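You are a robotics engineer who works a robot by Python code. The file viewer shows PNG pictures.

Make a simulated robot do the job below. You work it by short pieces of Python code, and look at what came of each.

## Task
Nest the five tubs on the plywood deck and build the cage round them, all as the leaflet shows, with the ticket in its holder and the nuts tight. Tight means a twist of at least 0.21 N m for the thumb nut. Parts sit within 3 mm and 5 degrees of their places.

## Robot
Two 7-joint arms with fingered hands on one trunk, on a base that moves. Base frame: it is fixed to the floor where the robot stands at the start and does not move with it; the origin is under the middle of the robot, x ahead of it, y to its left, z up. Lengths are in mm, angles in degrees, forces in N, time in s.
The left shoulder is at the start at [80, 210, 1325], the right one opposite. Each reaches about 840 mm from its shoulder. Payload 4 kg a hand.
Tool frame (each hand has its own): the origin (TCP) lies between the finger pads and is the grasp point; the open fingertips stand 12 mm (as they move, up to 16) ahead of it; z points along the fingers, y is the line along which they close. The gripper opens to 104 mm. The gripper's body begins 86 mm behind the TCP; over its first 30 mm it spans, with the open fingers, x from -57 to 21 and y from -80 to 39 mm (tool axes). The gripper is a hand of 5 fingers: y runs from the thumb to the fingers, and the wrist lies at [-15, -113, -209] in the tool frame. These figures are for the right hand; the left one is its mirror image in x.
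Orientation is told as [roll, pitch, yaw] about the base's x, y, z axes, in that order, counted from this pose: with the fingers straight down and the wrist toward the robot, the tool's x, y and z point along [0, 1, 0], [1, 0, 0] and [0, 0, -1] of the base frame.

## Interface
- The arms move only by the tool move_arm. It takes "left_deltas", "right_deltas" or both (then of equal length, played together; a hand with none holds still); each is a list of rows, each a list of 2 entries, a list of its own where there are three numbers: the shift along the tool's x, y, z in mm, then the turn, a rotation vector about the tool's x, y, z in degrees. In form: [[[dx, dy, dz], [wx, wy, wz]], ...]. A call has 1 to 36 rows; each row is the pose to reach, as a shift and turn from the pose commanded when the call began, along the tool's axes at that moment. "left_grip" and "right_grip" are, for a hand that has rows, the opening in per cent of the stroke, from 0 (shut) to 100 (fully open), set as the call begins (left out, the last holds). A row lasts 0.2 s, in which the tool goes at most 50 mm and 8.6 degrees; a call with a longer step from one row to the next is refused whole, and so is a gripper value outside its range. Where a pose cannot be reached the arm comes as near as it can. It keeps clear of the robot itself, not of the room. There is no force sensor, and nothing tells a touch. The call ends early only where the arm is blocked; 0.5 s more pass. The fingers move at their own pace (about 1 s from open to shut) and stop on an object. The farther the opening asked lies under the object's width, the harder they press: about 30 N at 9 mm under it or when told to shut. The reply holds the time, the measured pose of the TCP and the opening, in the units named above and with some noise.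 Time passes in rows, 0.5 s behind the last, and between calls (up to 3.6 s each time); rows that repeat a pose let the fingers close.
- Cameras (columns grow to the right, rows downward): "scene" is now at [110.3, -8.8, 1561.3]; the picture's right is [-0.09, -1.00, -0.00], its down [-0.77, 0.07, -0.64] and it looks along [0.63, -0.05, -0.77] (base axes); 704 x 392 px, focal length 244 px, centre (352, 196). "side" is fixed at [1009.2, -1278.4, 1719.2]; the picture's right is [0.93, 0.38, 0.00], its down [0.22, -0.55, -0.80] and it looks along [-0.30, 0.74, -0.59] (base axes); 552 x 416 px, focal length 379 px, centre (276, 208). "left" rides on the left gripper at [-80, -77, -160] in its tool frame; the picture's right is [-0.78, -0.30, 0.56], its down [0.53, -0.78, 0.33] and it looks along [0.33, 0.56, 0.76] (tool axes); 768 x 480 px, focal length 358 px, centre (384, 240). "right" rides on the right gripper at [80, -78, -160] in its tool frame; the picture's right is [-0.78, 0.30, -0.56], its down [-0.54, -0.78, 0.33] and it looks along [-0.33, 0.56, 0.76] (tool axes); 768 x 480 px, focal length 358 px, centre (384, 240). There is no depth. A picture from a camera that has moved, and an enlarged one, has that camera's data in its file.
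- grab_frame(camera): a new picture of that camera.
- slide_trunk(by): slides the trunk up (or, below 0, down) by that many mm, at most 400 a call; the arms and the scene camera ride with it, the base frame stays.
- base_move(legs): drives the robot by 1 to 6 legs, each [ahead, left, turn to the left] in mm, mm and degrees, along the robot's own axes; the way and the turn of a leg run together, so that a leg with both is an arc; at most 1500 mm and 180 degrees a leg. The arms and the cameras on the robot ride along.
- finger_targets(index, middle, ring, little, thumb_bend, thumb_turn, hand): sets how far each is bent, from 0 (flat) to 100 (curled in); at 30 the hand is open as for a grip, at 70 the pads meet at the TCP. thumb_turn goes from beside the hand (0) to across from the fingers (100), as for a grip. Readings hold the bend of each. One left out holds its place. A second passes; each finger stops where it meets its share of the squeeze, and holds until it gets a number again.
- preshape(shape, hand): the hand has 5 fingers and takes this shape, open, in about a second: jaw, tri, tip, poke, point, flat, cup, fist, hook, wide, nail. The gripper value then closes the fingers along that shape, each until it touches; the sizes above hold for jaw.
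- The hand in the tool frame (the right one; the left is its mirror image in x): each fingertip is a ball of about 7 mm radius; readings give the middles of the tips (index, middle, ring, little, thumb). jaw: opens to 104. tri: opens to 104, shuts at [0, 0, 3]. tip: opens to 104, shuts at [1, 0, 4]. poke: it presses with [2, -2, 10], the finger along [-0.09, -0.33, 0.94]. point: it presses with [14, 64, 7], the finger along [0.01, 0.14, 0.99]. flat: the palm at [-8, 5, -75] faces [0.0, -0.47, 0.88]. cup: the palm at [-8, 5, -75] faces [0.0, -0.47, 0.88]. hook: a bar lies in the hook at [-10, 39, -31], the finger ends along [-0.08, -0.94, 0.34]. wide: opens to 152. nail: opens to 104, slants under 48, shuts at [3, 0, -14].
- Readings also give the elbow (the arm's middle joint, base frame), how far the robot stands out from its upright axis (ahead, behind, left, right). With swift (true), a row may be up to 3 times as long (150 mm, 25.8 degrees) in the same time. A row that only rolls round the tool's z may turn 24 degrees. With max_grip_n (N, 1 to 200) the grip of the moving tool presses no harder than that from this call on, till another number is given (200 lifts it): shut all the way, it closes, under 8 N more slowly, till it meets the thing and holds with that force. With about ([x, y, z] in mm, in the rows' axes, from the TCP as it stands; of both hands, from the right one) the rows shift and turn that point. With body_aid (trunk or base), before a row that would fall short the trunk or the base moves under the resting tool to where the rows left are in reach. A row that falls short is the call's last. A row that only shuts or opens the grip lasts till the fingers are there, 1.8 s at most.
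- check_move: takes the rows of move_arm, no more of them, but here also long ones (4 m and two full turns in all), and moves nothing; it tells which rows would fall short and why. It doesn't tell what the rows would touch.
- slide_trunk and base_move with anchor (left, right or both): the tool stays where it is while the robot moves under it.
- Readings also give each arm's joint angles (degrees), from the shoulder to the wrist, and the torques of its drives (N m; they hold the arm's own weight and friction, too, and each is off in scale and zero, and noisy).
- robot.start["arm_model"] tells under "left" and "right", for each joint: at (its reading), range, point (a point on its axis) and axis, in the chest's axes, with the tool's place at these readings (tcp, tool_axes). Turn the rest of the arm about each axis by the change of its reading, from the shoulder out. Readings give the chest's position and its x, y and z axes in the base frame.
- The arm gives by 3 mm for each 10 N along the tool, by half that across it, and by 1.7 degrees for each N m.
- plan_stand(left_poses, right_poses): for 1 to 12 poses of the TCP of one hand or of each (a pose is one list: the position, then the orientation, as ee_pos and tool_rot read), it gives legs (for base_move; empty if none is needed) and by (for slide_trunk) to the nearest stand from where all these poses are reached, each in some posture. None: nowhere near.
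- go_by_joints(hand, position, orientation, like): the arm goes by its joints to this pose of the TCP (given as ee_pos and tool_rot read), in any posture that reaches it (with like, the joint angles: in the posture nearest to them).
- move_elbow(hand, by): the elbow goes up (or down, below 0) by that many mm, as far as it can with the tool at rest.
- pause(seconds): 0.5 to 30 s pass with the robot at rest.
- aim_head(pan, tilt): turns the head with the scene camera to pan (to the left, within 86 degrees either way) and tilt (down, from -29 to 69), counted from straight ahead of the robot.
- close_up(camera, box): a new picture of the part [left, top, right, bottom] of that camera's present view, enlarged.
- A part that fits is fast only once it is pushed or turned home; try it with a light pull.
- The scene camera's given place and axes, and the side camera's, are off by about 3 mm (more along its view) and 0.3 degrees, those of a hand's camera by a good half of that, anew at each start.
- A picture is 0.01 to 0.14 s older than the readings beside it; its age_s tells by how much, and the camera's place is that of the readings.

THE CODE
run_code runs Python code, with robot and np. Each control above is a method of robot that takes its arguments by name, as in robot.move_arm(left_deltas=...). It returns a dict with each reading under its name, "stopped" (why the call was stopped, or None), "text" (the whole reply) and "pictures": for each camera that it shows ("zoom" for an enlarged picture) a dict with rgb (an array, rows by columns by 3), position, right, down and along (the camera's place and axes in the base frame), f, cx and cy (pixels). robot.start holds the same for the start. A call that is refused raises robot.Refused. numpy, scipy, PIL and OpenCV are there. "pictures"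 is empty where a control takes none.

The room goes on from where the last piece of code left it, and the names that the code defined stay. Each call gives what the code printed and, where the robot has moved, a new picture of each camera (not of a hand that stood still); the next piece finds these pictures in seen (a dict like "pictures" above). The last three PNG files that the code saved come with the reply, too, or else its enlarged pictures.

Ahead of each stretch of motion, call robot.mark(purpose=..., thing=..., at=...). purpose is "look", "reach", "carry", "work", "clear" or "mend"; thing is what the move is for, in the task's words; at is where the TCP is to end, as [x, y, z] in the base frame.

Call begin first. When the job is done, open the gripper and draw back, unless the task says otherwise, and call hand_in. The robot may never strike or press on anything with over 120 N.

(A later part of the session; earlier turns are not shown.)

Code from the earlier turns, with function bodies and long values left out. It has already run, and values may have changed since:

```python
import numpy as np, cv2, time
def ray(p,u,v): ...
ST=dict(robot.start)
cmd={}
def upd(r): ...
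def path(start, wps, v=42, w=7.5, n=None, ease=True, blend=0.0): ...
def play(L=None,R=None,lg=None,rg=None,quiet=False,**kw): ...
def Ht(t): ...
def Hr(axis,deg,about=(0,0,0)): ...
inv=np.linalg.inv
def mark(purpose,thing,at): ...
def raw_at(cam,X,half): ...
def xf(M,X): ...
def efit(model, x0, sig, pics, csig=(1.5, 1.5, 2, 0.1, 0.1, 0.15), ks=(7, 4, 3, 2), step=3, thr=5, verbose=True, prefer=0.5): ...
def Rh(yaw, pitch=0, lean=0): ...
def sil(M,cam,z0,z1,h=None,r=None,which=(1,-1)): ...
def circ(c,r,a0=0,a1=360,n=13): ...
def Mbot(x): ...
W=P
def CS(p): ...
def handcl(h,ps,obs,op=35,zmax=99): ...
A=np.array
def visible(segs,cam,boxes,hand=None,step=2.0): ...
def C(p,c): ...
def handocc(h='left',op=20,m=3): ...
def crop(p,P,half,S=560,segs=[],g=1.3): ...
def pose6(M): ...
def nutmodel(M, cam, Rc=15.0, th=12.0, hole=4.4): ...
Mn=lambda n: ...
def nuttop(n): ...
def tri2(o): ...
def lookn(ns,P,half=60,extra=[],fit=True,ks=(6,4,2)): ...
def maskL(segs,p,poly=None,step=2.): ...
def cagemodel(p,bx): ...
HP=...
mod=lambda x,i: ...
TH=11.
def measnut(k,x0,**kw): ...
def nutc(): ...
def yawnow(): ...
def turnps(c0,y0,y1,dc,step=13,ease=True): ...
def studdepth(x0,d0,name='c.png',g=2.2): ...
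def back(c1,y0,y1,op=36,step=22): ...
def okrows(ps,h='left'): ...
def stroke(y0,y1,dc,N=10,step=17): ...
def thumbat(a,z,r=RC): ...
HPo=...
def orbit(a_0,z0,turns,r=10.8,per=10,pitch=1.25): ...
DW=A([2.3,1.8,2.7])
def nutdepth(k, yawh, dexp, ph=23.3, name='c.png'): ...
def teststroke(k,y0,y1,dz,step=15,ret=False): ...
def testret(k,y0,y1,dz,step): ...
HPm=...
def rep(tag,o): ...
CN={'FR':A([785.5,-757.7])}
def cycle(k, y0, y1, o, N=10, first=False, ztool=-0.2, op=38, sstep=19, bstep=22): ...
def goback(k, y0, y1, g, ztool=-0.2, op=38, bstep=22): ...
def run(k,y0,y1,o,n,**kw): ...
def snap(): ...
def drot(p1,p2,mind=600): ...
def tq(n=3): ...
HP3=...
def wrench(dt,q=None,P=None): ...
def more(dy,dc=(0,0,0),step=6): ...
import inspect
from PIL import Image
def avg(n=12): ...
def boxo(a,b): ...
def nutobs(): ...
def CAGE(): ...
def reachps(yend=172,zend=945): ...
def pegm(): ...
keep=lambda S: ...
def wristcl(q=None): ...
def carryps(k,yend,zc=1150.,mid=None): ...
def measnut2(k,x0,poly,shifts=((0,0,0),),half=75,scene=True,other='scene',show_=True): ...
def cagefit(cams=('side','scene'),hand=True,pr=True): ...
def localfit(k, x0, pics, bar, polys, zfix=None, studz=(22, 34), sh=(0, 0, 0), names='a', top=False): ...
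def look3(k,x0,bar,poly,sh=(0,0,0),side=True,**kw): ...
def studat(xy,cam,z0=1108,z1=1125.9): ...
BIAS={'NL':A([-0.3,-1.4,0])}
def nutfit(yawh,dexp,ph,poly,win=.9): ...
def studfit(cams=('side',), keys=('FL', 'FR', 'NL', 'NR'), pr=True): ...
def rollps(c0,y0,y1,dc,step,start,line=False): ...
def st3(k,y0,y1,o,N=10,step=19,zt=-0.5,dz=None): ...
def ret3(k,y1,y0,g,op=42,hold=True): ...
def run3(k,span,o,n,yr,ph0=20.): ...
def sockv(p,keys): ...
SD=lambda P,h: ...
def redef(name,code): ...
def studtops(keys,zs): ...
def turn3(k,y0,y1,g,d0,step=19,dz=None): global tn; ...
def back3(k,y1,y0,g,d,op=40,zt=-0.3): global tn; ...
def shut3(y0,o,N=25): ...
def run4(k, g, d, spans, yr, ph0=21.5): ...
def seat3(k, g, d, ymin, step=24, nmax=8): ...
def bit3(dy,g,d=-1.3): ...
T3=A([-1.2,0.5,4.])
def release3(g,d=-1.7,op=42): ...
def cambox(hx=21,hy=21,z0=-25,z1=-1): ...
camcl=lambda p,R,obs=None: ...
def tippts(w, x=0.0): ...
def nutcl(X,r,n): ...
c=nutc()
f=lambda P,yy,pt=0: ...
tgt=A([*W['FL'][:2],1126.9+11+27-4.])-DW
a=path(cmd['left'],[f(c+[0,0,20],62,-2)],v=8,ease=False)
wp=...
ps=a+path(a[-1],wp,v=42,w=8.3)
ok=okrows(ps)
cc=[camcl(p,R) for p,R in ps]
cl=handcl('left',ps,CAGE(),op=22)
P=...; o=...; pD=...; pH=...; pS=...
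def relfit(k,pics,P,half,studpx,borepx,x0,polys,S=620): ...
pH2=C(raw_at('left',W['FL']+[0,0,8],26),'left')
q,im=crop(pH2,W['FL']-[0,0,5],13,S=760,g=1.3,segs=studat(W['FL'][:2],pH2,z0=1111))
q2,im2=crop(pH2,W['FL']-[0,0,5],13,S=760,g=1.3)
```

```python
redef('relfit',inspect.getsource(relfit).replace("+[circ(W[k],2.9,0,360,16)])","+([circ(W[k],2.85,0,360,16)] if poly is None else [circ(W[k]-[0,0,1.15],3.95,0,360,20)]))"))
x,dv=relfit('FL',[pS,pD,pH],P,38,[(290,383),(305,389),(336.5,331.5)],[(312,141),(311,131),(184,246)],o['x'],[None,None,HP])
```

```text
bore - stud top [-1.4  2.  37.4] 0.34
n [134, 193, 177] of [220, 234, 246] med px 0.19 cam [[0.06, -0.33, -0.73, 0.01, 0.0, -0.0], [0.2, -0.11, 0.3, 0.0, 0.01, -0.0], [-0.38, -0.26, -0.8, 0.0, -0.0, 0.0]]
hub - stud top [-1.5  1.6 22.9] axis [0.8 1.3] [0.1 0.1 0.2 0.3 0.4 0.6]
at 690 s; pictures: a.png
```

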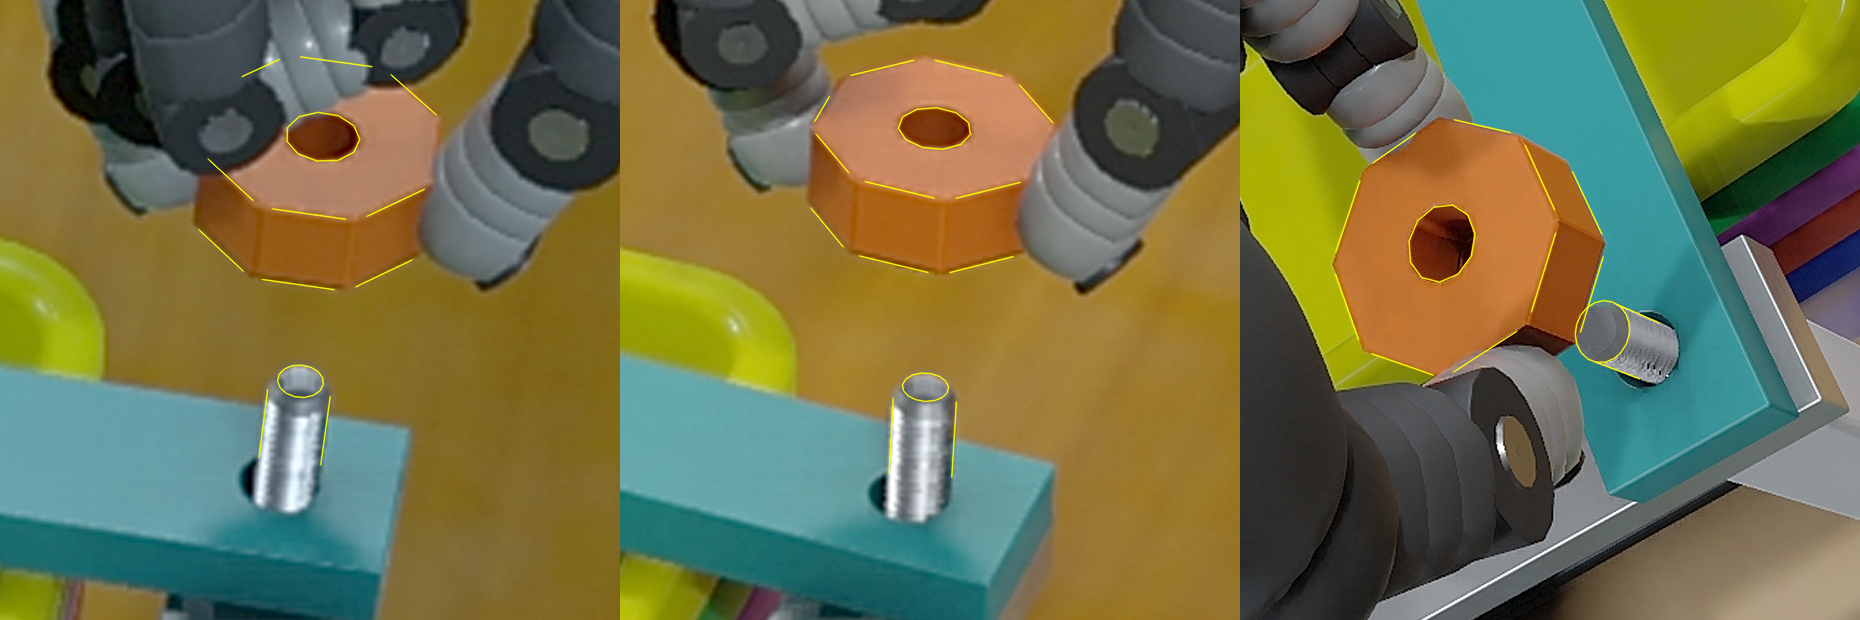

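```python
hb=A([-0.8,0.5,13.9]);h0=cmd['left'][0]+cmd['left'][1]@hb;R_=Rh(178,0);dxy=A([1.5,-1.6,0]);tn=A([-0.8,0.5,4.])
ps=[(h0+dxy+[0,0,dz]-R_@hb,R_) for dz in(-6,-14,-19.5,-22.5,-24.5,-26.4)]
if okrows(ps):
    r=play(L=ps);print(ST['left_fingertips'],ST['left_joint torques'])
    o=nutfit(yawnow(),9,25.6,HP);rep('grip',o);print(o['x'].round(1))
    P=W['FL'];pS=CS(raw_at('scene',P,30));pD=SD(P,30);pH=C(raw_at('left',P,32),'left')
    Image.fromarray(np.hstack([crop(p,P,26,S=620,g=1.6)[1] for p in(pS,pD,pH)])).save('a.png')
```

```text
left pos [786.5, -549.6, 1135.8] rot [0.1, -0.2, 177.9] w 22.7 | cmd [ 786.2 -549.5 1135.9] [  0.   0. 178.] q [-2.4, 87.3, -95.4, 34.7, 66.1, -109.8, 131.5] elbow [651.9, -770.4, 1380.3]
[[0.2, 17.3, 4.6], [7.8, -1.5, -59.2], [25.6, -4.2, -65.1], [36.5, -5.3, -69.7], [0.7, -19.0, 3.1]] [-0.77, 16.62, 1.32, 0.39, -0.58, -0.59, -0.04]
 grip d 8.86 ph 25.4 fit 0.46 in-tool [-0.9, -0.3, -0.4] [0.2, 17.3, 4.6] [0.7, -19.0, 3.1] q7 -0.04 defl [0.3, -0.1, -0.1] 691.7
[ 788.6 -547.6 1138.5    2.6   -0.2  203.4]
at 692 s; pictures: scene, left, side, a.png
```

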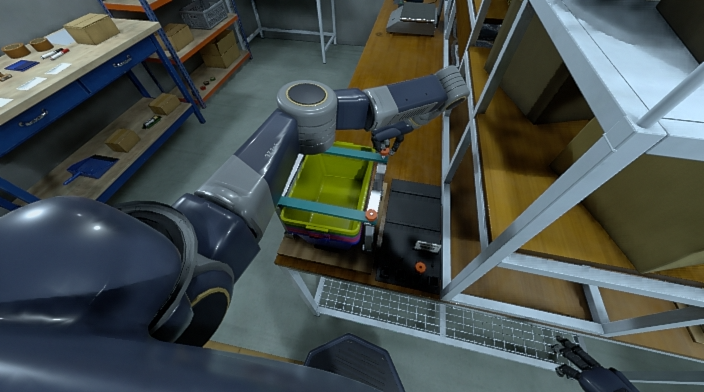

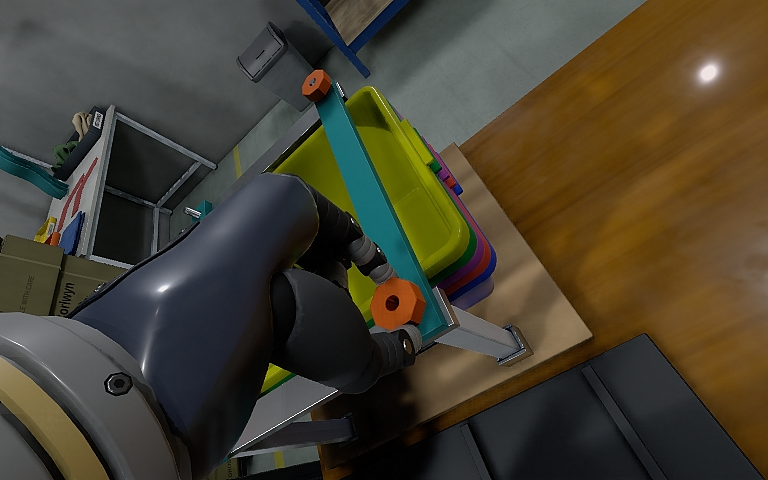

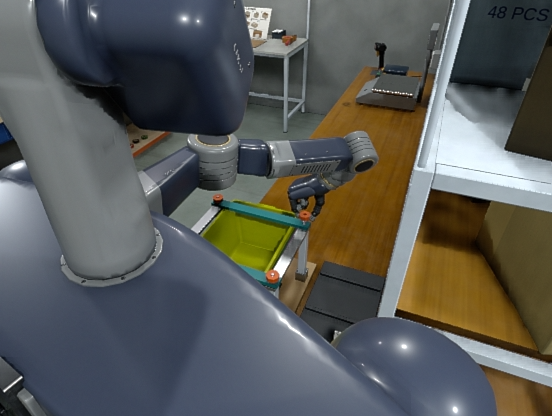

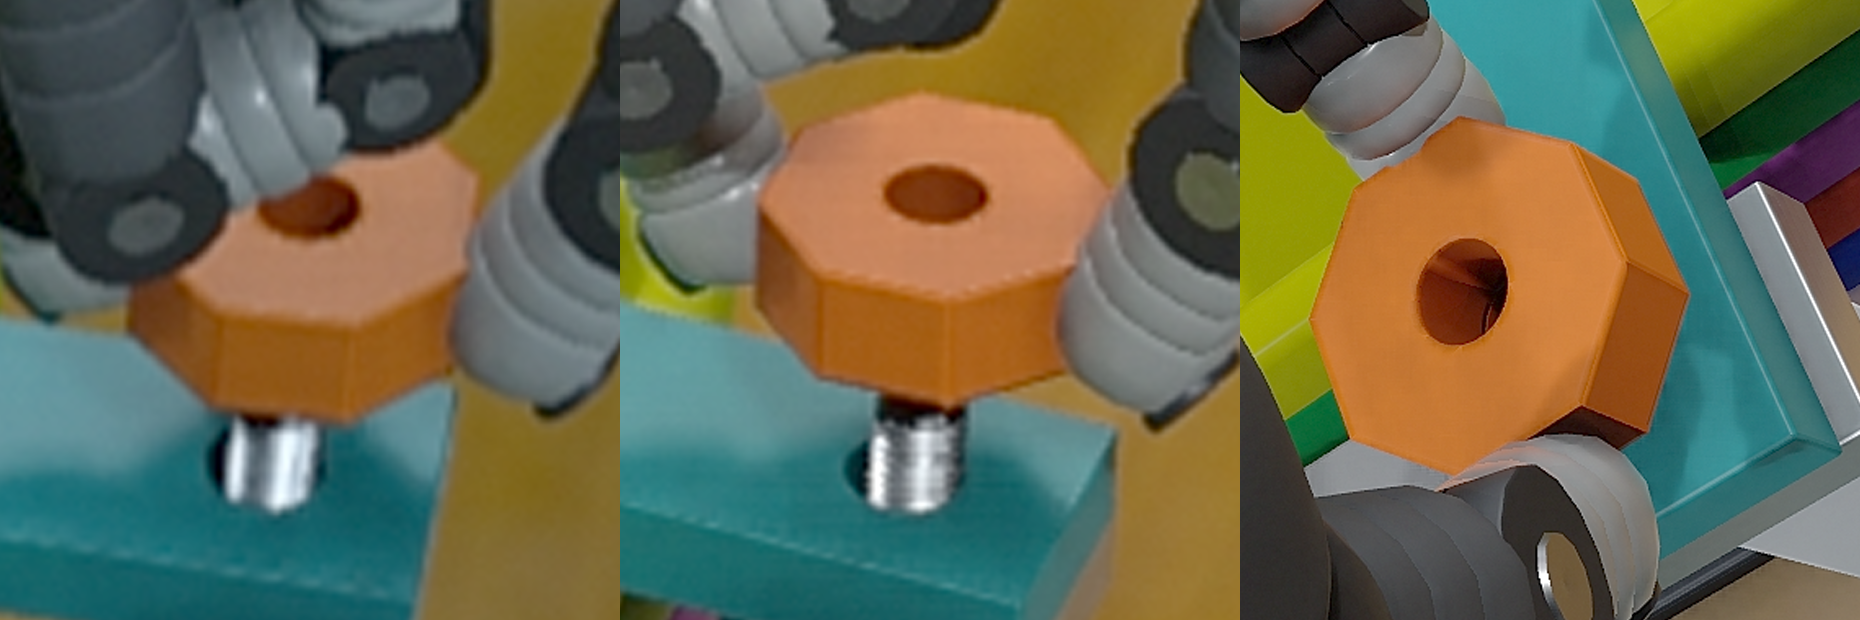

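```python
tn=A([-0.8,0.,4.]);c=nutc();R_=cmd['left'][1];CN['FL']=c[:2]+[.1,.5];print(CN['FL'])
mark('work','thumb nut',c+[0,0,-6])
ps=[(c+[0,0,dz]-R_@tn,R_) for dz in(-3,-6,-8.4,-10.1)]
r=play(L=ps,quiet=True);o=nutfit(yawnow(),3.7,25.4,HP);rep('down',o);im0=o['im']
if o['d']<4.4 and abs(o['t'][2])<3:
    c=nutc();ps=rollps(c,178,-2,[*(CN['FL']-c[:2]),-.6],16,cmd['left'])
    if okrows(ps):
        r=play(L=ps,quiet=True);g=nutfit(-2,3.15,25.4,HP);rep('grip',g);Image.fromarray(np.hstack([im0,g['im']])).save('a.png');print(ST['left_joint angles']);Image.fromarray(studfit(keys=('NL','FL','FR'))).save('b.png')
else: Image.fromarray(im0).save('a.png')
```

```text
[ 786.4 -548.2]
 down d 4.00 ph 25.3 fit 0.35 in-tool [-0.4, -0.4, -0.7] [0.2, 17.3, 4.6] [0.7, -19.0, 3.1] q7 0.0 defl [0.4, -0.5, 1.5] 692.8
 grip d 3.37 ph 26.7 fit 0.55 in-tool [-0.9, -0.1, -1.6] [-0.2, 16.4, 3.8] [0.7, -19.0, 3.1] q7 -0.12 defl [0.4, -1.6, 1.7] 695.9
[28.2, 79.8, -80.8, 47.9, 111.4, -73.4, -68.7]
bar ends {'NL': [-0.0, -1.3], 'FL': [-0.9, -1.4], 'FR': [0.2, -0.4]}
at 696 s; pictures: scene, left, side, a.png, b.png
```

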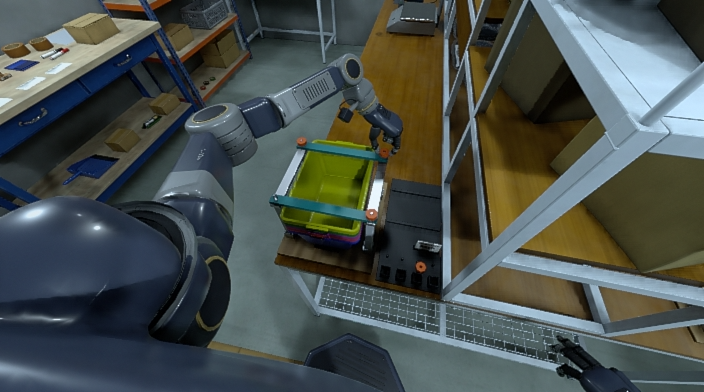

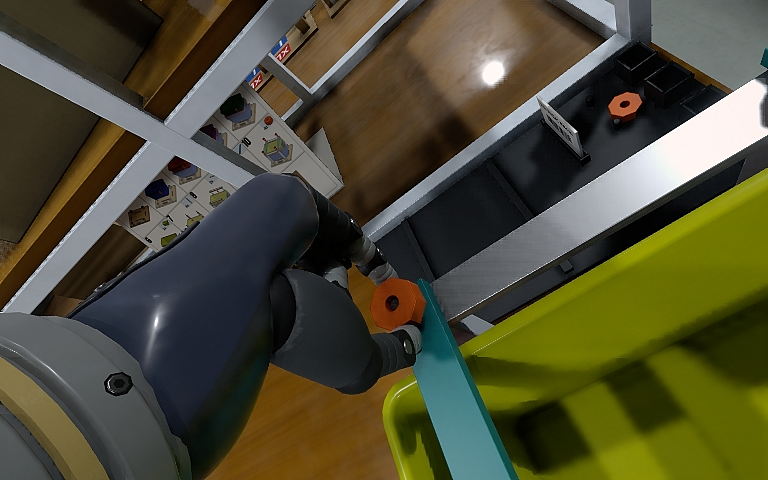

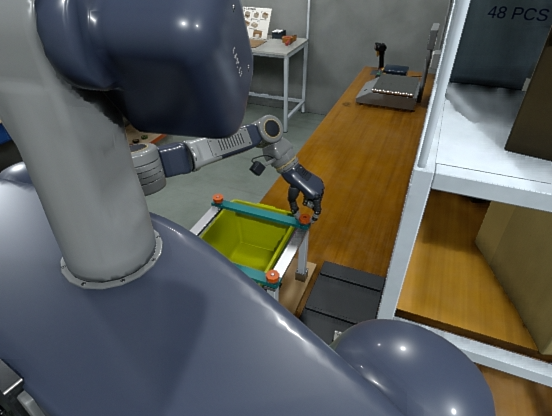

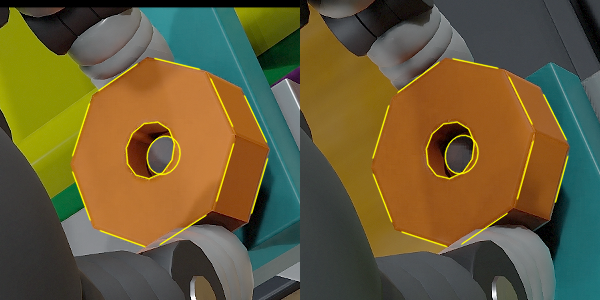

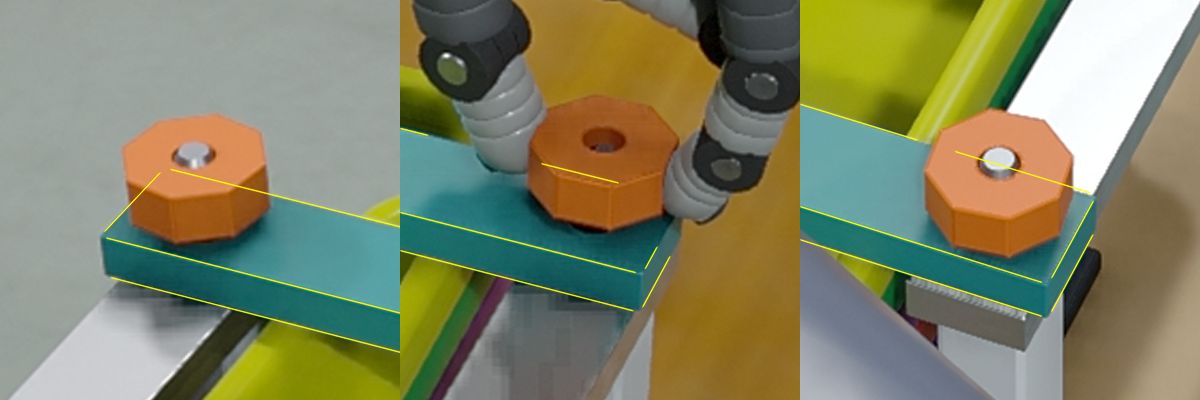

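```python
TP=A([0.,-0.6,4.])
def runtip(k,g,d,spans,yr,ph0=24.,zt=-0.4,extra=0.,op=37):
    global tn
    ims=[]
    for span in spans:
        y1=yawnow();y1+=360*round((yr-120-y1)/360);y0=y1+g['ph']-ph0;y0+=45*round((yr-y0)/45)
        tn=A([g['t'][0]*.7+TP[0]*.3,g['t'][1]*.7+TP[1]*.3,4.]);c1=nutc()+BIAS.get(k,A([0,0,0.]))+[0,0,-(g['t'][2]-zt)*.5+extra];extra=0;tn=TP.copy();c0=nutc()
        ps=[cmd['left']]+rollps(c0,y1,y0,c1-c0,22.5,cmd['left'],line=True)
        if not okrows(ps): break
        r=play(L=ps,lg=op,quiet=True)
        if r['stopped']: break
        o=nutfit(y0,d,ph0,HPm);rep('open',o);ims.append(o['im'])
        if o['d']>d+.4: print('no advance');g=o;break
        d=(o['d']+d)/2
        if abs(o['t'][0]-TP[0])>2.5 or abs(o['t'][1]-TP[1])>3.5 or abs(o['ph']-ph0)>6 or o['sc']>.9: print('off centre (open)');g=o;break
        e=cmd['left'][1]@A([o['t'][0]-TP[0],o['t'][1]-TP[1],0]);BIAS[k]=BIAS.get(k,A([0,0,0.]))+.4*e
        dz=-1.25*span/360;c0=nutc();mark('work','thumb nut',c0+[0,0,4])
        ps=[cmd['left']]+rollps(c0,y0,y0-span,[*(CN[k]-c0[:2]),dz],19,cmd['left'])
        if not okrows(ps): g=o;break
        r=play(L=ps,lg=0,max_grip_n=10,quiet=True)
        if r['stopped']: break
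        g=nutfit(y0-span,d+dz,o['ph'],HP);rep('grip',g);ims.append(g['im']);lag=(g['ph']-o['ph']+22.5)%45-22.5;d-=1.25*(span-max(lag,0))/360
        if abs(lag)>6 or abs(g['t'][0]-TP[0])>2.8 or g['sc']>.9: print('nut lags',round(lag,1));break
    if ims: Image.fromarray(np.hstack(ims[-6:])).save('a.png')
    print('d now %.2f'%d,'yaw',round(yawnow(),1),'bias',BIAS.get(k));return g,d
g,dn=runtip('FL',g,3.3,[180]*3,176,extra=1.5);Image.fromarray(studfit(keys=('NL','FL','FR'))).save('b.png')
```

```text
open d 3.20 ph 23.4 fit 0.29 in-tool [0.9, -0.9, -0.3] [0.4, 26.0, 4.1] [0.5, -27.2, 2.5] q7 0.01 defl [0.7, -1.4, 1.1] 699.5
 grip d 2.53 ph 24.0 fit 0.49 in-tool [0.9, -0.6, -0.1] [-0.8, 17.8, 4.1] [-0.6, -20.3, 2.9] q7 -0.04 defl [-0.7, -1.2, -0.7] 704.1
 open d 2.57 ph 24.0 fit 0.31 in-tool [-0.5, -0.1, -0.3] [-0.3, 25.1, 3.2] [0.0, -27.6, 2.9] q7 -0.05 defl [-0.1, -1.5, -0.9] 708.0
 grip d 2.07 ph 26.2 fit 0.53 in-tool [-0.6, -1.0, -0.0] [0.3, 17.4, 3.4] [-0.9, -20.3, 3.9] q7 0.0 defl [0.5, 0.4, 0.0] 712.0
 open d 1.76 ph 24.2 fit 0.30 in-tool [0.3, -0.1, -0.6] [0.2, 26.0, 3.8] [-0.4, -27.3, 2.7] q7 0.03 defl [1.0, -0.8, -0.3] 716.4
 grip d 1.34 ph 27.3 fit 0.50 in-tool [-0.5, -0.8, -0.5] [-1.4, 18.2, 2.8] [-0.9, -19.9, 2.8] q7 0.02 defl [1.0, 1.7, 0.0] 720.1
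d now 1.26 yaw 2.8 bias [-0.3 -0.3  0. ]
bar ends {'NL': [0.0, -1.1], 'FL': [-0.9, -0.6], 'FR': [0.3, -0.4]}
at 720 s; pictures: scene, left, side, a.png, b.png
```

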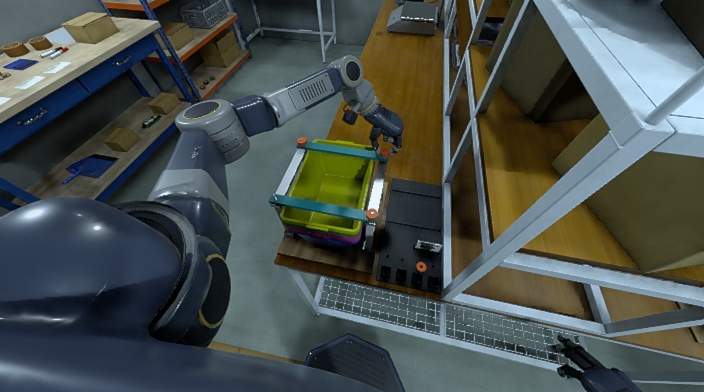

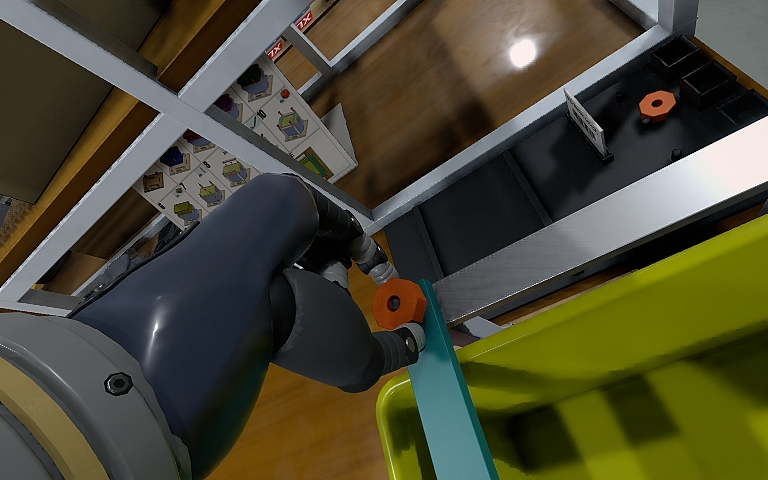

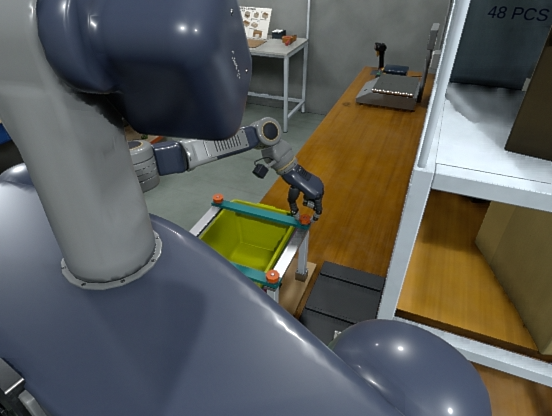

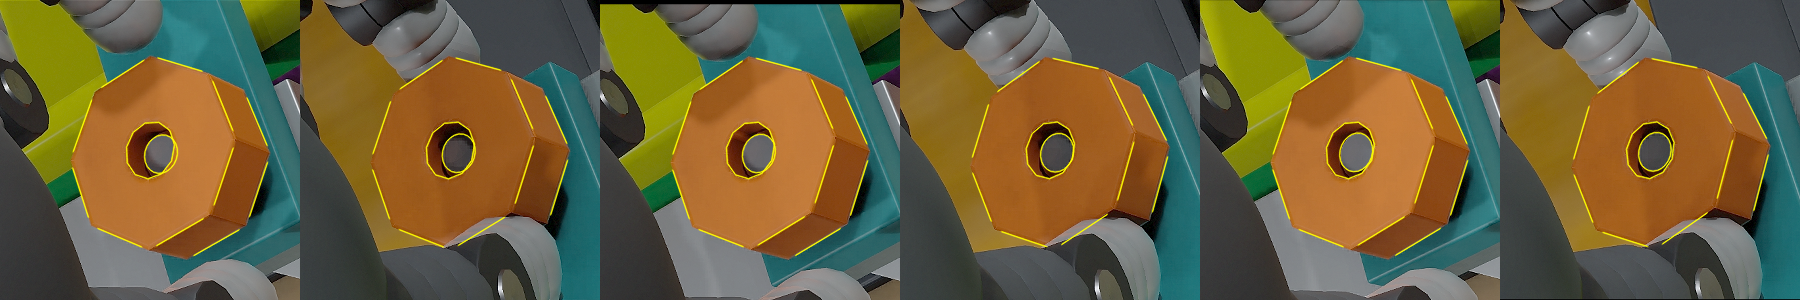

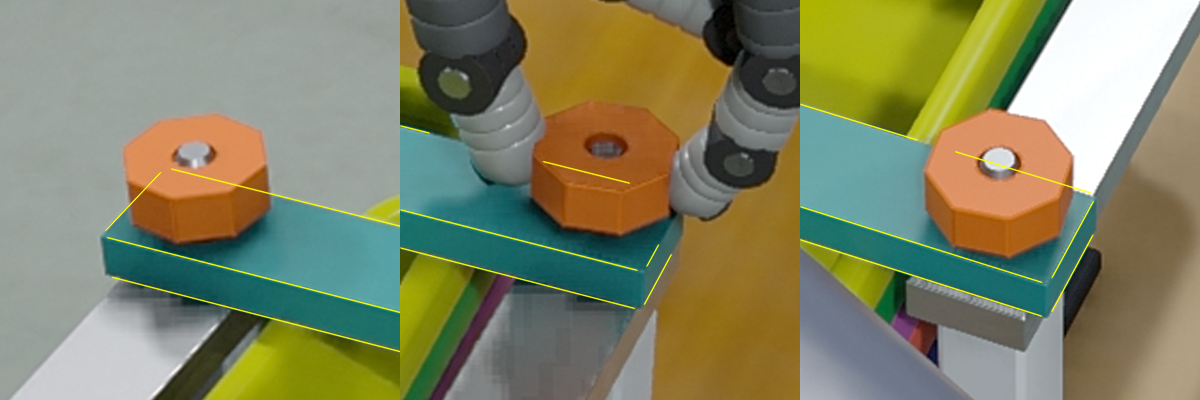

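```python
g,dn=runtip('FL',g,dn,[188,184,184],178);Image.fromarray(studfit(keys=('NL','FL','FR'))).save('b.png')
```

```text
open d 1.16 ph 24.2 fit 0.29 in-tool [-0.4, 0.1, -0.7] [-0.4, 25.9, 4.3] [-0.2, -29.0, 2.3] q7 -0.07 defl [0.0, -1.3, 0.4] 723.8
 grip d 0.49 ph 25.4 fit 0.56 in-tool [-0.5, -1.0, -0.2] [-0.4, 17.8, 3.3] [0.5, -19.9, 2.8] q7 0.03 defl [0.4, -0.1, 2.2] 727.6
 open d 0.62 ph 23.8 fit 0.30 in-tool [-0.7, 0.6, -0.2] [0.0, 25.9, 4.1] [-0.5, -26.4, 3.7] q7 -0.09 defl [0.9, -0.7, 1.5] 731.2
 grip d -0.03 ph 29.4 fit 0.53 in-tool [-0.9, -0.9, -0.5] [-0.7, 17.3, 4.0] [-1.6, -19.9, 3.5] q7 0.01 defl [0.6, -0.9, 1.7] 734.8
 open d -0.09 ph 22.7 fit 0.28 in-tool [-1.1, -0.4, -0.5] [0.1, 26.7, 4.6] [0.1, -28.6, 2.9] q7 0.0 defl [-0.7, -2.5, 0.3] 738.6
 grip d -0.76 ph 22.8 fit 0.49 in-tool [-0.4, -2.1, -0.4] [-1.5, 16.4, 3.8] [-0.3, -21.3, 4.6] q7 -0.03 defl [1.1, 0.9, 1.3] 742.6
d now -0.70 yaw -3.0 bias [-1.1  0.6  0. ]
bar ends {'NL': [0.0, -1.2], 'FL': [-0.8, -0.7], 'FR': [0.2, -0.5]}
at 743 s; pictures: scene, left, side, a.png, b.png
```

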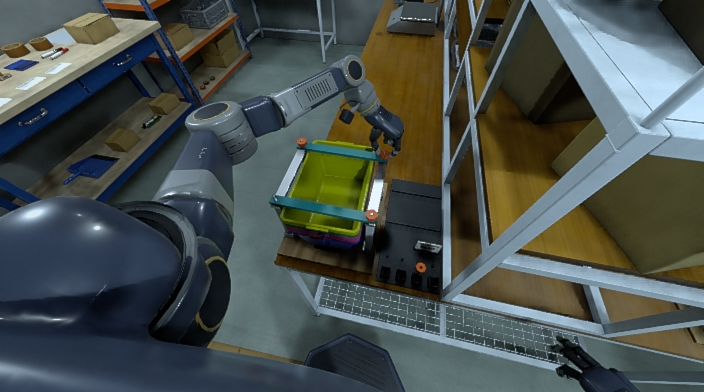

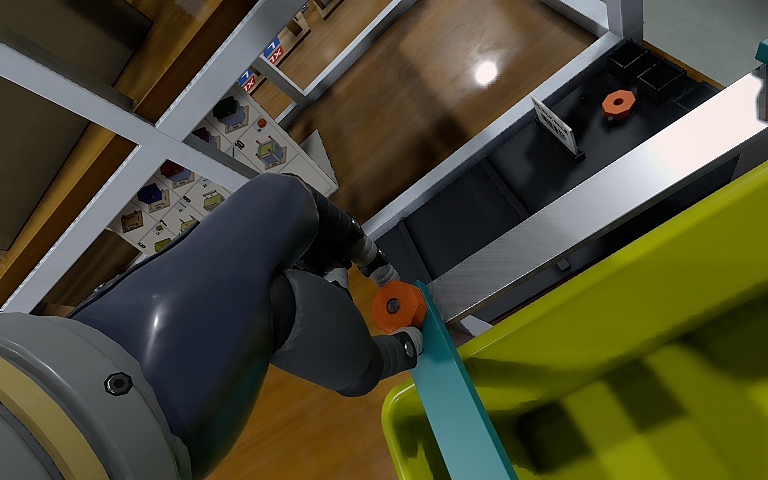

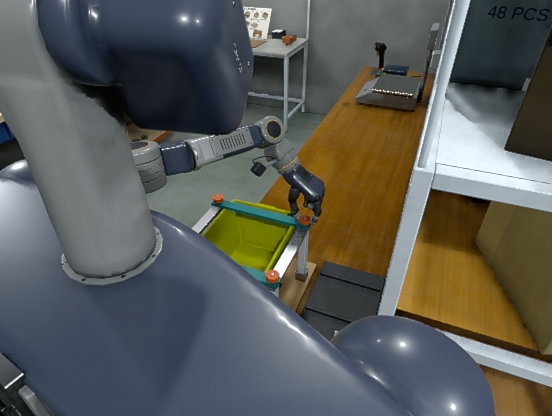

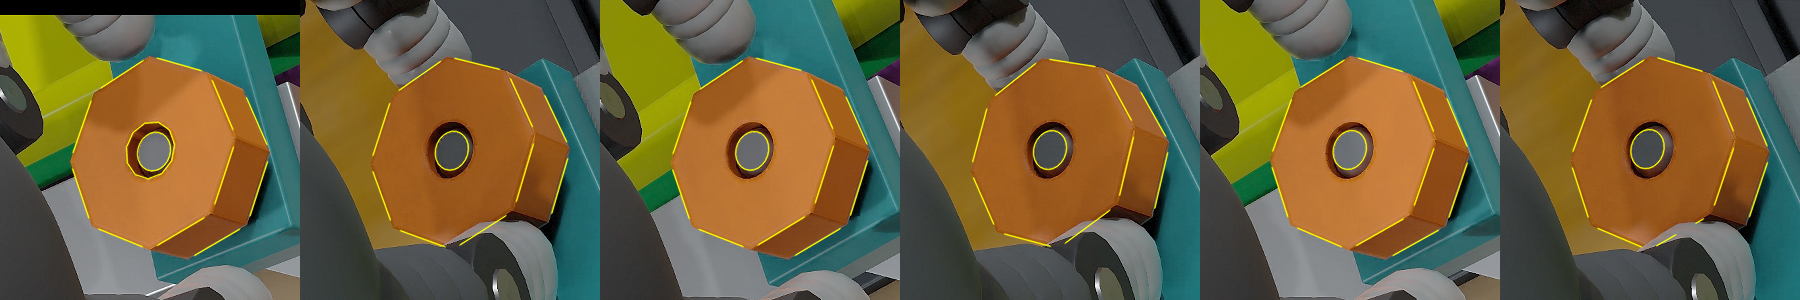

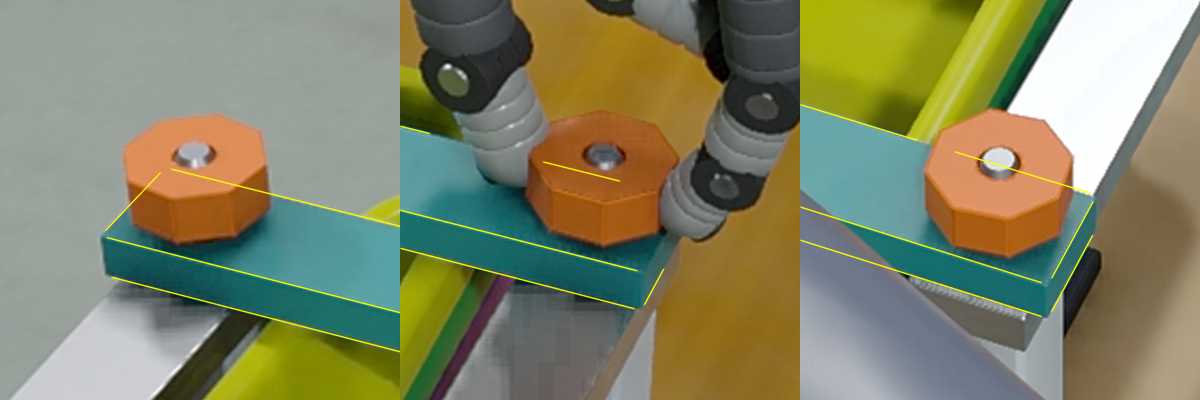

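```python
BIAS['FL']=BIAS['FL']*.75
g,dn=runtip('FL',g,dn,[120],132)
def totri(k,g,d,yr,ph0=21.5,op=40):
    global tn,T3
    y1=yawnow();y1+=360*round((yr-100-y1)/360);y0=y1+g['ph']-ph0;y0+=45*round((yr-y0)/45)
    tn=A([g['t'][0],g['t'][1],4.]);c1=nutc()+BIAS.get(k,A([0,0,0.]))+[0,0,-(g['t'][2]+.3)*.5];p0,Ra=cmd['left']
    T3=A([-1.2,0.5,4.]);tn=T3.copy();Rb=Rh(y0,0);pe=c1-Rb@tn
    up=[(p0,Ra),(p0+[0,0,11],Rh(y1+7,0)),(p0+[0,0,23],Rh(y1+15,0))]
    top=up[-1];n=int(np.ceil((y0-16-y1-15)/22));ro=[(top[0]+(A([pe[0],pe[1],top[0][2]])-top[0])*(i+1)/n*min(1,.9*n/max(1e-6,np.linalg.norm(pe[:2]-p0[:2]))),Rh(y1+15+(y0-16-y1-15)*(i+1)/n,0)) for i in range(n)]
    dn_=[(pe+[0,0,15],Rh(y0-8,0)),(pe+[0,0,6],Rb),(pe,Rb)]
    if not okrows(up+ro+dn_): return None,y0
    play(L=up,lg=42,quiet=True);upd(robot.preshape(shape='tri',hand='left'));r=play(L=ro+dn_,lg=op,quiet=True)
    o=nutfit(y0,d,ph0,HPo);rep('open',o);Image.fromarray(o['im']).save('c.png');return o,y0
if abs(g['t'][0])<2.8 and g['sc']<.9: o,y0=totri('FL',g,dn,165);print(y0,ST['left_joint angles'])
```

```text
open d -0.76 ph 24.2 fit 0.34 in-tool [1.4, -0.7, 0.5] [-0.4, 25.3, 4.1] [0.1, -26.9, 2.5] q7 -0.04 defl [2.4, -0.8, 1.0] 745.8
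 grip d -0.97 ph 26.9 fit 0.47 in-tool [-0.2, -2.3, 0.1] [-0.2, 15.9, 3.9] [-0.7, -20.6, 2.2] q7 -0.05 defl [1.3, -1.4, -0.4] 749.6
d now -1.14 yaw 10.8 bias [-1.3  0.   0. ]
 open d -1.00 ph 21.3 fit 0.34 in-tool [-2.8, -1.6, 0.8] [-8.6, 27.7, 3.4] [-0.4, -28.7, 3.2] q7 -0.04 defl [1.4, -1.9, 0.9] 754.8
151.25634673309335 [8.2, 85.4, -95.4, 57.1, 57.0, -101.1, 119.5]
at 755 s; pictures: scene, left, side, a.png, c.png
```

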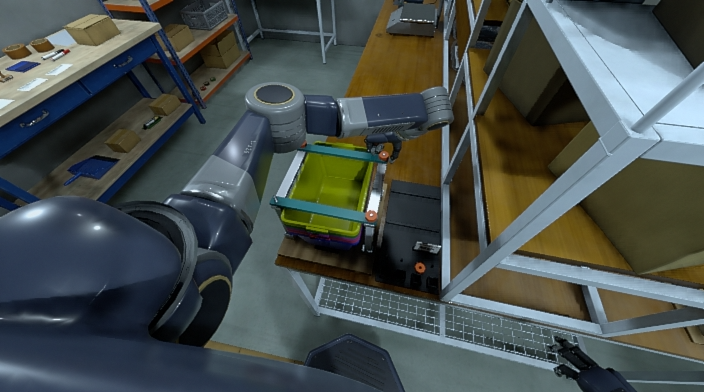

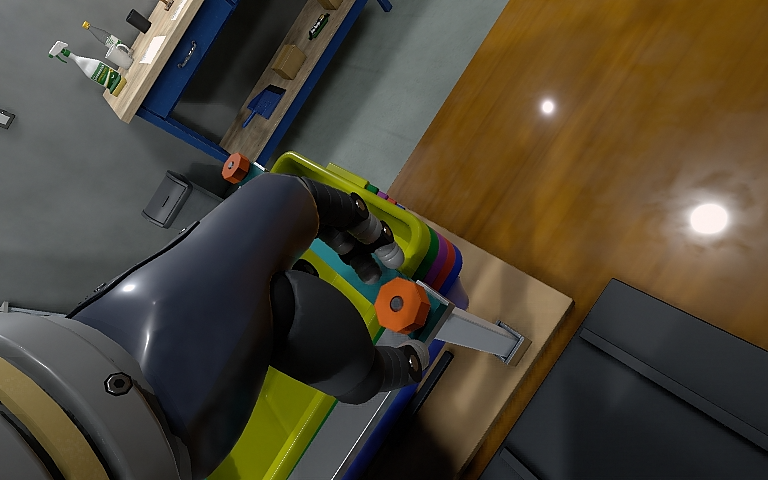

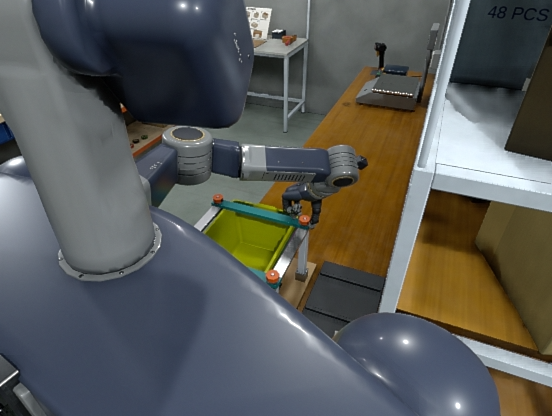

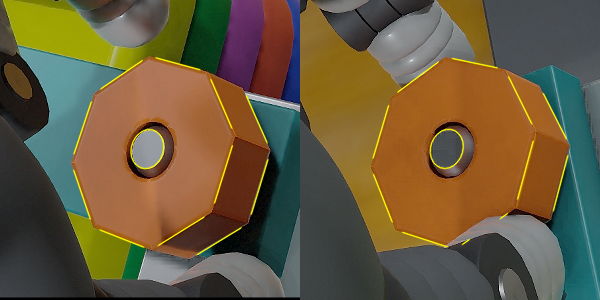

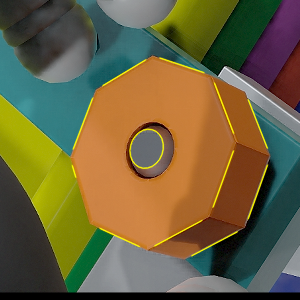

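```python
p0,Ra=cmd['left'];p1=p0+Ra@A([o['t'][0]+.9,o['t'][1]-.3,(o['t'][2]+.2)*.8]);mark('work','thumb nut',p1)
r=play(L=[(p1,Ra)]*6,lg=0,max_grip_n=25,quiet=True);g=nutfit(y0,-1.1,21.5,HP3);rep('shut',g);print(ST['left_fingertips']);tn=A([g['t'][0],g['t'][1],4.]);print(nutc(),CN['FL']);phs=g['ph']
def tighten(k,g,steps,d=-1.3,lagmax=21):
    for dy in steps:
        y=yawnow();c=nutc();dc=np.clip((CN[k]-c[:2])*dy/90,-1,1);ps=turnps(c,y,y-dy,[*dc,-1.25*dy/360*.7],step=8.3,ease=False)
        if not okrows(ps): break
        r=play(L=ps,quiet=True);g2=nutfit(y-dy,d,(g['ph']+dy/6)%45,HP3);rep('y%.0f'%(y-dy),g2);dl=(g2['ph']-g['ph']+12)%45-12;lag=(g2['ph']-phs+12)%45-12;yl=(ST['left_tool_rot'][2]-(y-dy)+180)%360-180;g=g2
        print('   nut turned %.1f of %.0f, lag %.1f, wrist lag %.1f'%(dy-dl,dy,lag,yl),ST['left_fingertips'][1],ST['left_joint torques'])
        if lag>lagmax or abs(g['t'][0]-tn[0])>3 or g['sc']>1.1 or (lag>12 and yl>.65) or (dy>20 and lag>7): break
    Image.fromarray(g['im']).save('a.png');return g
if abs(g['t'][0]+1)<2.5: g=tighten('FL',g,[33,24,16,16,16,16])
```

```text
shut d -1.00 ph 21.3 fit 0.50 in-tool [-0.5, 1.2, -0.7] [-8.8, 19.2, 3.9] [0.2, -18.0, 3.0] q7 -0.05 defl [1.4, -0.9, 0.7] 756.5
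[[-8.8, 19.2, 3.9], [8.2, 18.1, 3.3], [25.4, -7.0, -59.8], [35.8, -7.1, -66.3], [0.2, -18.0, 3.0]]
[ 785.  -548.2 1117.7] [ 786.4 -548.2]
 y118 d -1.32 ph 23.9 fit 0.47 in-tool [0.1, 2.0, -1.1] [-9.0, 18.2, 3.5] [-1.0, -16.4, 2.8] q7 -0.08 defl [0.0, -0.9, 1.5] 758.2
   nut turned 30.3 of 33, lag 2.7, wrist lag 0.1 [10.6, 16.5, 3.3] [0.96, 15.24, 3.69, -0.18, -1.18, -0.27, -0.08]
 y94 d -1.52 ph 24.7 fit 0.45 in-tool [-0.1, 2.0, -0.7] [-9.0, 18.2, 3.5] [-1.0, -16.4, 2.8] q7 -0.12 defl [0.8, -1.1, 0.6] 759.1
   nut turned 23.3 of 24, lag 3.4, wrist lag 0.1 [10.6, 16.5, 3.3] [-0.15, 14.42, 4.45, 0.26, -1.13, 0.37, -0.12]
 y78 d -1.32 ph 25.2 fit 0.51 in-tool [-0.8, 1.9, -0.7] [-9.0, 18.2, 3.5] [-1.0, -16.4, 2.8] q7 -0.1 defl [0.6, -0.8, 0.7] 759.8
   nut turned 15.5 of 16, lag 3.9, wrist lag -0.1 [10.6, 16.5, 3.3] [-0.03, 14.67, 5.09, 0.57, -0.91, 1.05, -0.1]
 y62 d -1.40 ph 23.6 fit 0.50 in-tool [0.3, 1.9, -0.7] [-9.0, 18.2, 3.5] [0.2, -17.0, 3.0] q7 -0.02 defl [0.9, -1.1, 0.6] 760.6
   nut turned 17.5 of 16, lag 2.4, wrist lag -0.2 [10.6, 16.5, 3.3] [-0.37, 14.1, 4.99, 0.93, -0.63, 1.5, -0.02]
 y46 d -1.16 ph 25.0 fit 0.40 in-tool [-0.1, 1.2, -0.5] [-9.0, 18.2, 3.5] [0.2, -17.0, 3.0] q7 -0.12 defl [0.1, -0.9, 1.1] 761.3
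   nut turned 14.6 of 16, lag 3.8, wrist lag 0.0 [10.6, 16.5, 3.3] [-0.35, 14.25, 5.43, 0.74, -0.29, 1.9, -0.12]
 y30 d -1.24 ph 27.4 fit 0.45 in-tool [-0.8, 1.8, -0.7] [-8.9, 18.2, 2.1] [-1.1, -17.9, 2.2] q7 -0.11 defl [-1.5, -1.1, 2.2] 762.8
   nut turned 13.6 of 16, lag 6.2, wrist lag 0.5 [10.6, 16.5, 3.3] [-1.6, 14.45, 4.69, 2.65, 0.38, 1.56, -0.11]
at 763 s; pictures: scene, left, side, a.png
```

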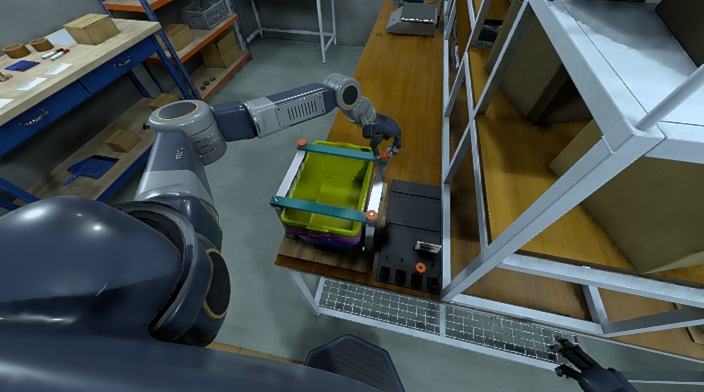

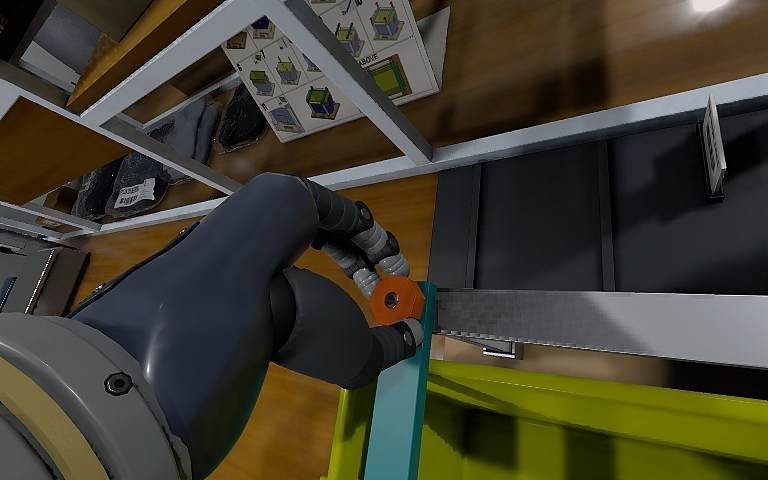

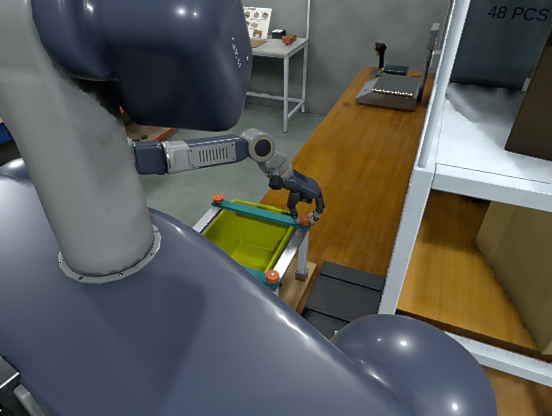

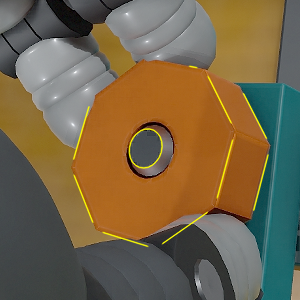

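```python
g=tighten('FL',g,[13,13,13,12]);print(ST['left_joint angles'])
```

```text
y17 d -1.32 ph 27.0 fit 0.55 in-tool [-0.5, 0.8, -0.5] [-8.9, 18.2, 2.1] [-1.1, -17.9, 2.2] q7 -0.06 defl [-0.2, -0.2, 0.6] 763.5
   nut turned 13.4 of 13, lag 5.8, wrist lag 0.2 [8.7, 16.4, 2.6] [-2.5, 14.05, 4.92, 2.82, 1.02, 0.98, -0.06]
 y4 d -1.60 ph 28.7 fit 0.69 in-tool [-0.9, 1.4, -0.4] [-8.9, 18.2, 2.1] [-1.1, -17.9, 2.2] q7 -0.12 defl [-0.2, 0.0, 0.7] 764.2
   nut turned 11.3 of 13, lag 7.4, wrist lag 0.1 [8.7, 16.4, 2.6] [-1.9, 15.12, 3.65, 2.93, 0.98, -0.17, -0.12]
 y-9 d -1.64 ph 37.4 fit 0.63 in-tool [-1.9, 0.5, 0.0] [-8.9, 18.2, 2.1] [-3.9, -16.7, 3.0] q7 -0.03 defl [0.1, -0.3, 0.9] 765.0
   nut turned 4.3 of 13, lag 16.2, wrist lag 0.2 [8.7, 16.4, 2.6] [-1.98, 15.85, 3.28, 3.32, 1.15, -0.52, -0.03]
 y-21 d -1.56 ph 43.6 fit 0.87 in-tool [0.7, 1.5, -0.2] [-9.2, 16.7, 3.3] [-3.2, -16.8, 3.0] q7 -0.19 defl [0.2, -2.0, 0.3] 765.7
   nut turned 5.9 of 12, lag 22.3, wrist lag 0.1 [8.7, 16.4, 2.6] [-1.34, 17.34, 2.73, 2.75, 0.89, -0.31, -0.19]
[18.8, 80.3, -77.2, 30.9, 111.9, -87.8, -90.9]
at 766 s; pictures: scene, left, side, a.png
```

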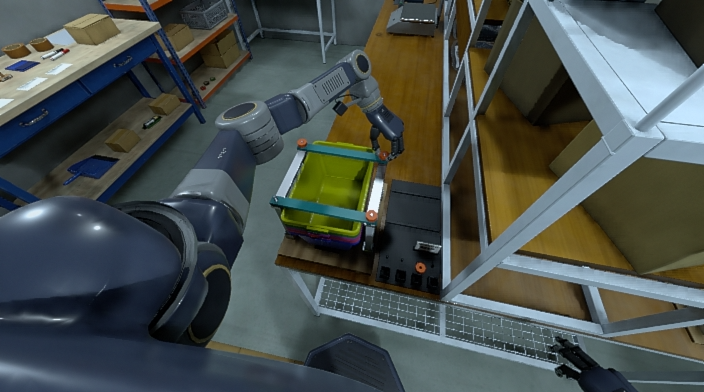

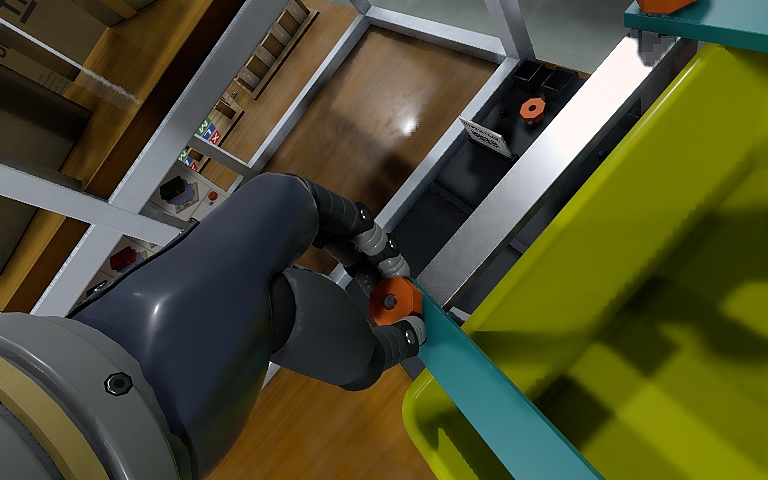

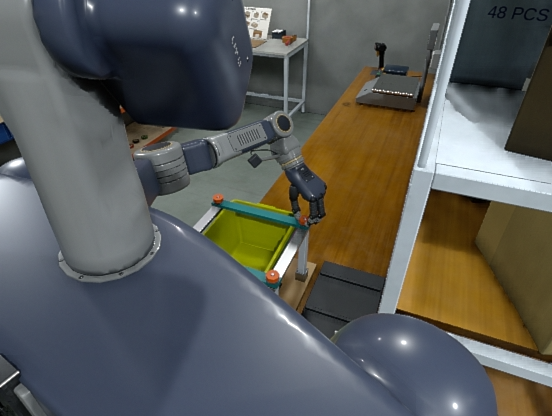

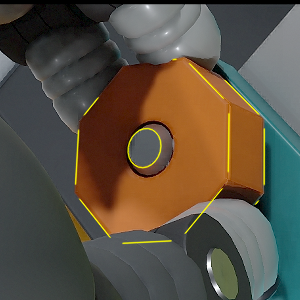

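```python
g=tighten('FL',g,[9]);print(ST['left_joint angles'],ST['left_fingertips']);Image.fromarray(studfit(keys=('NL','FL','FR'))).save('b.png')
```

```text
y-30 d -1.76 ph 1.8 fit 1.01 in-tool [0.4, 1.8, 0.3] [-9.2, 16.7, 3.3] [-3.3, -16.6, 3.9] q7 -0.39 defl [0.1, -1.8, 0.2] 766.5
   nut turned 5.8 of 9, lag 25.5, wrist lag 0.4 [8.2, 16.2, 2.9] [-1.58, 18.26, 2.16, 2.22, 0.99, 0.17, -0.39]
[11.9, 81.9, -76.6, 18.7, 111.5, -95.2, -102.9] [[-9.2, 16.7, 3.3], [8.2, 16.2, 2.9], [24.4, -4.0, -65.4], [37.3, -5.7, -71.3], [-3.3, -16.6, 3.9]]
bar ends {'NL': [0.3, -1.3], 'FL': [0.5, -1.1], 'FR': [0.3, -0.6]}
at 766 s; pictures: scene, left, side, a.png, b.png
```

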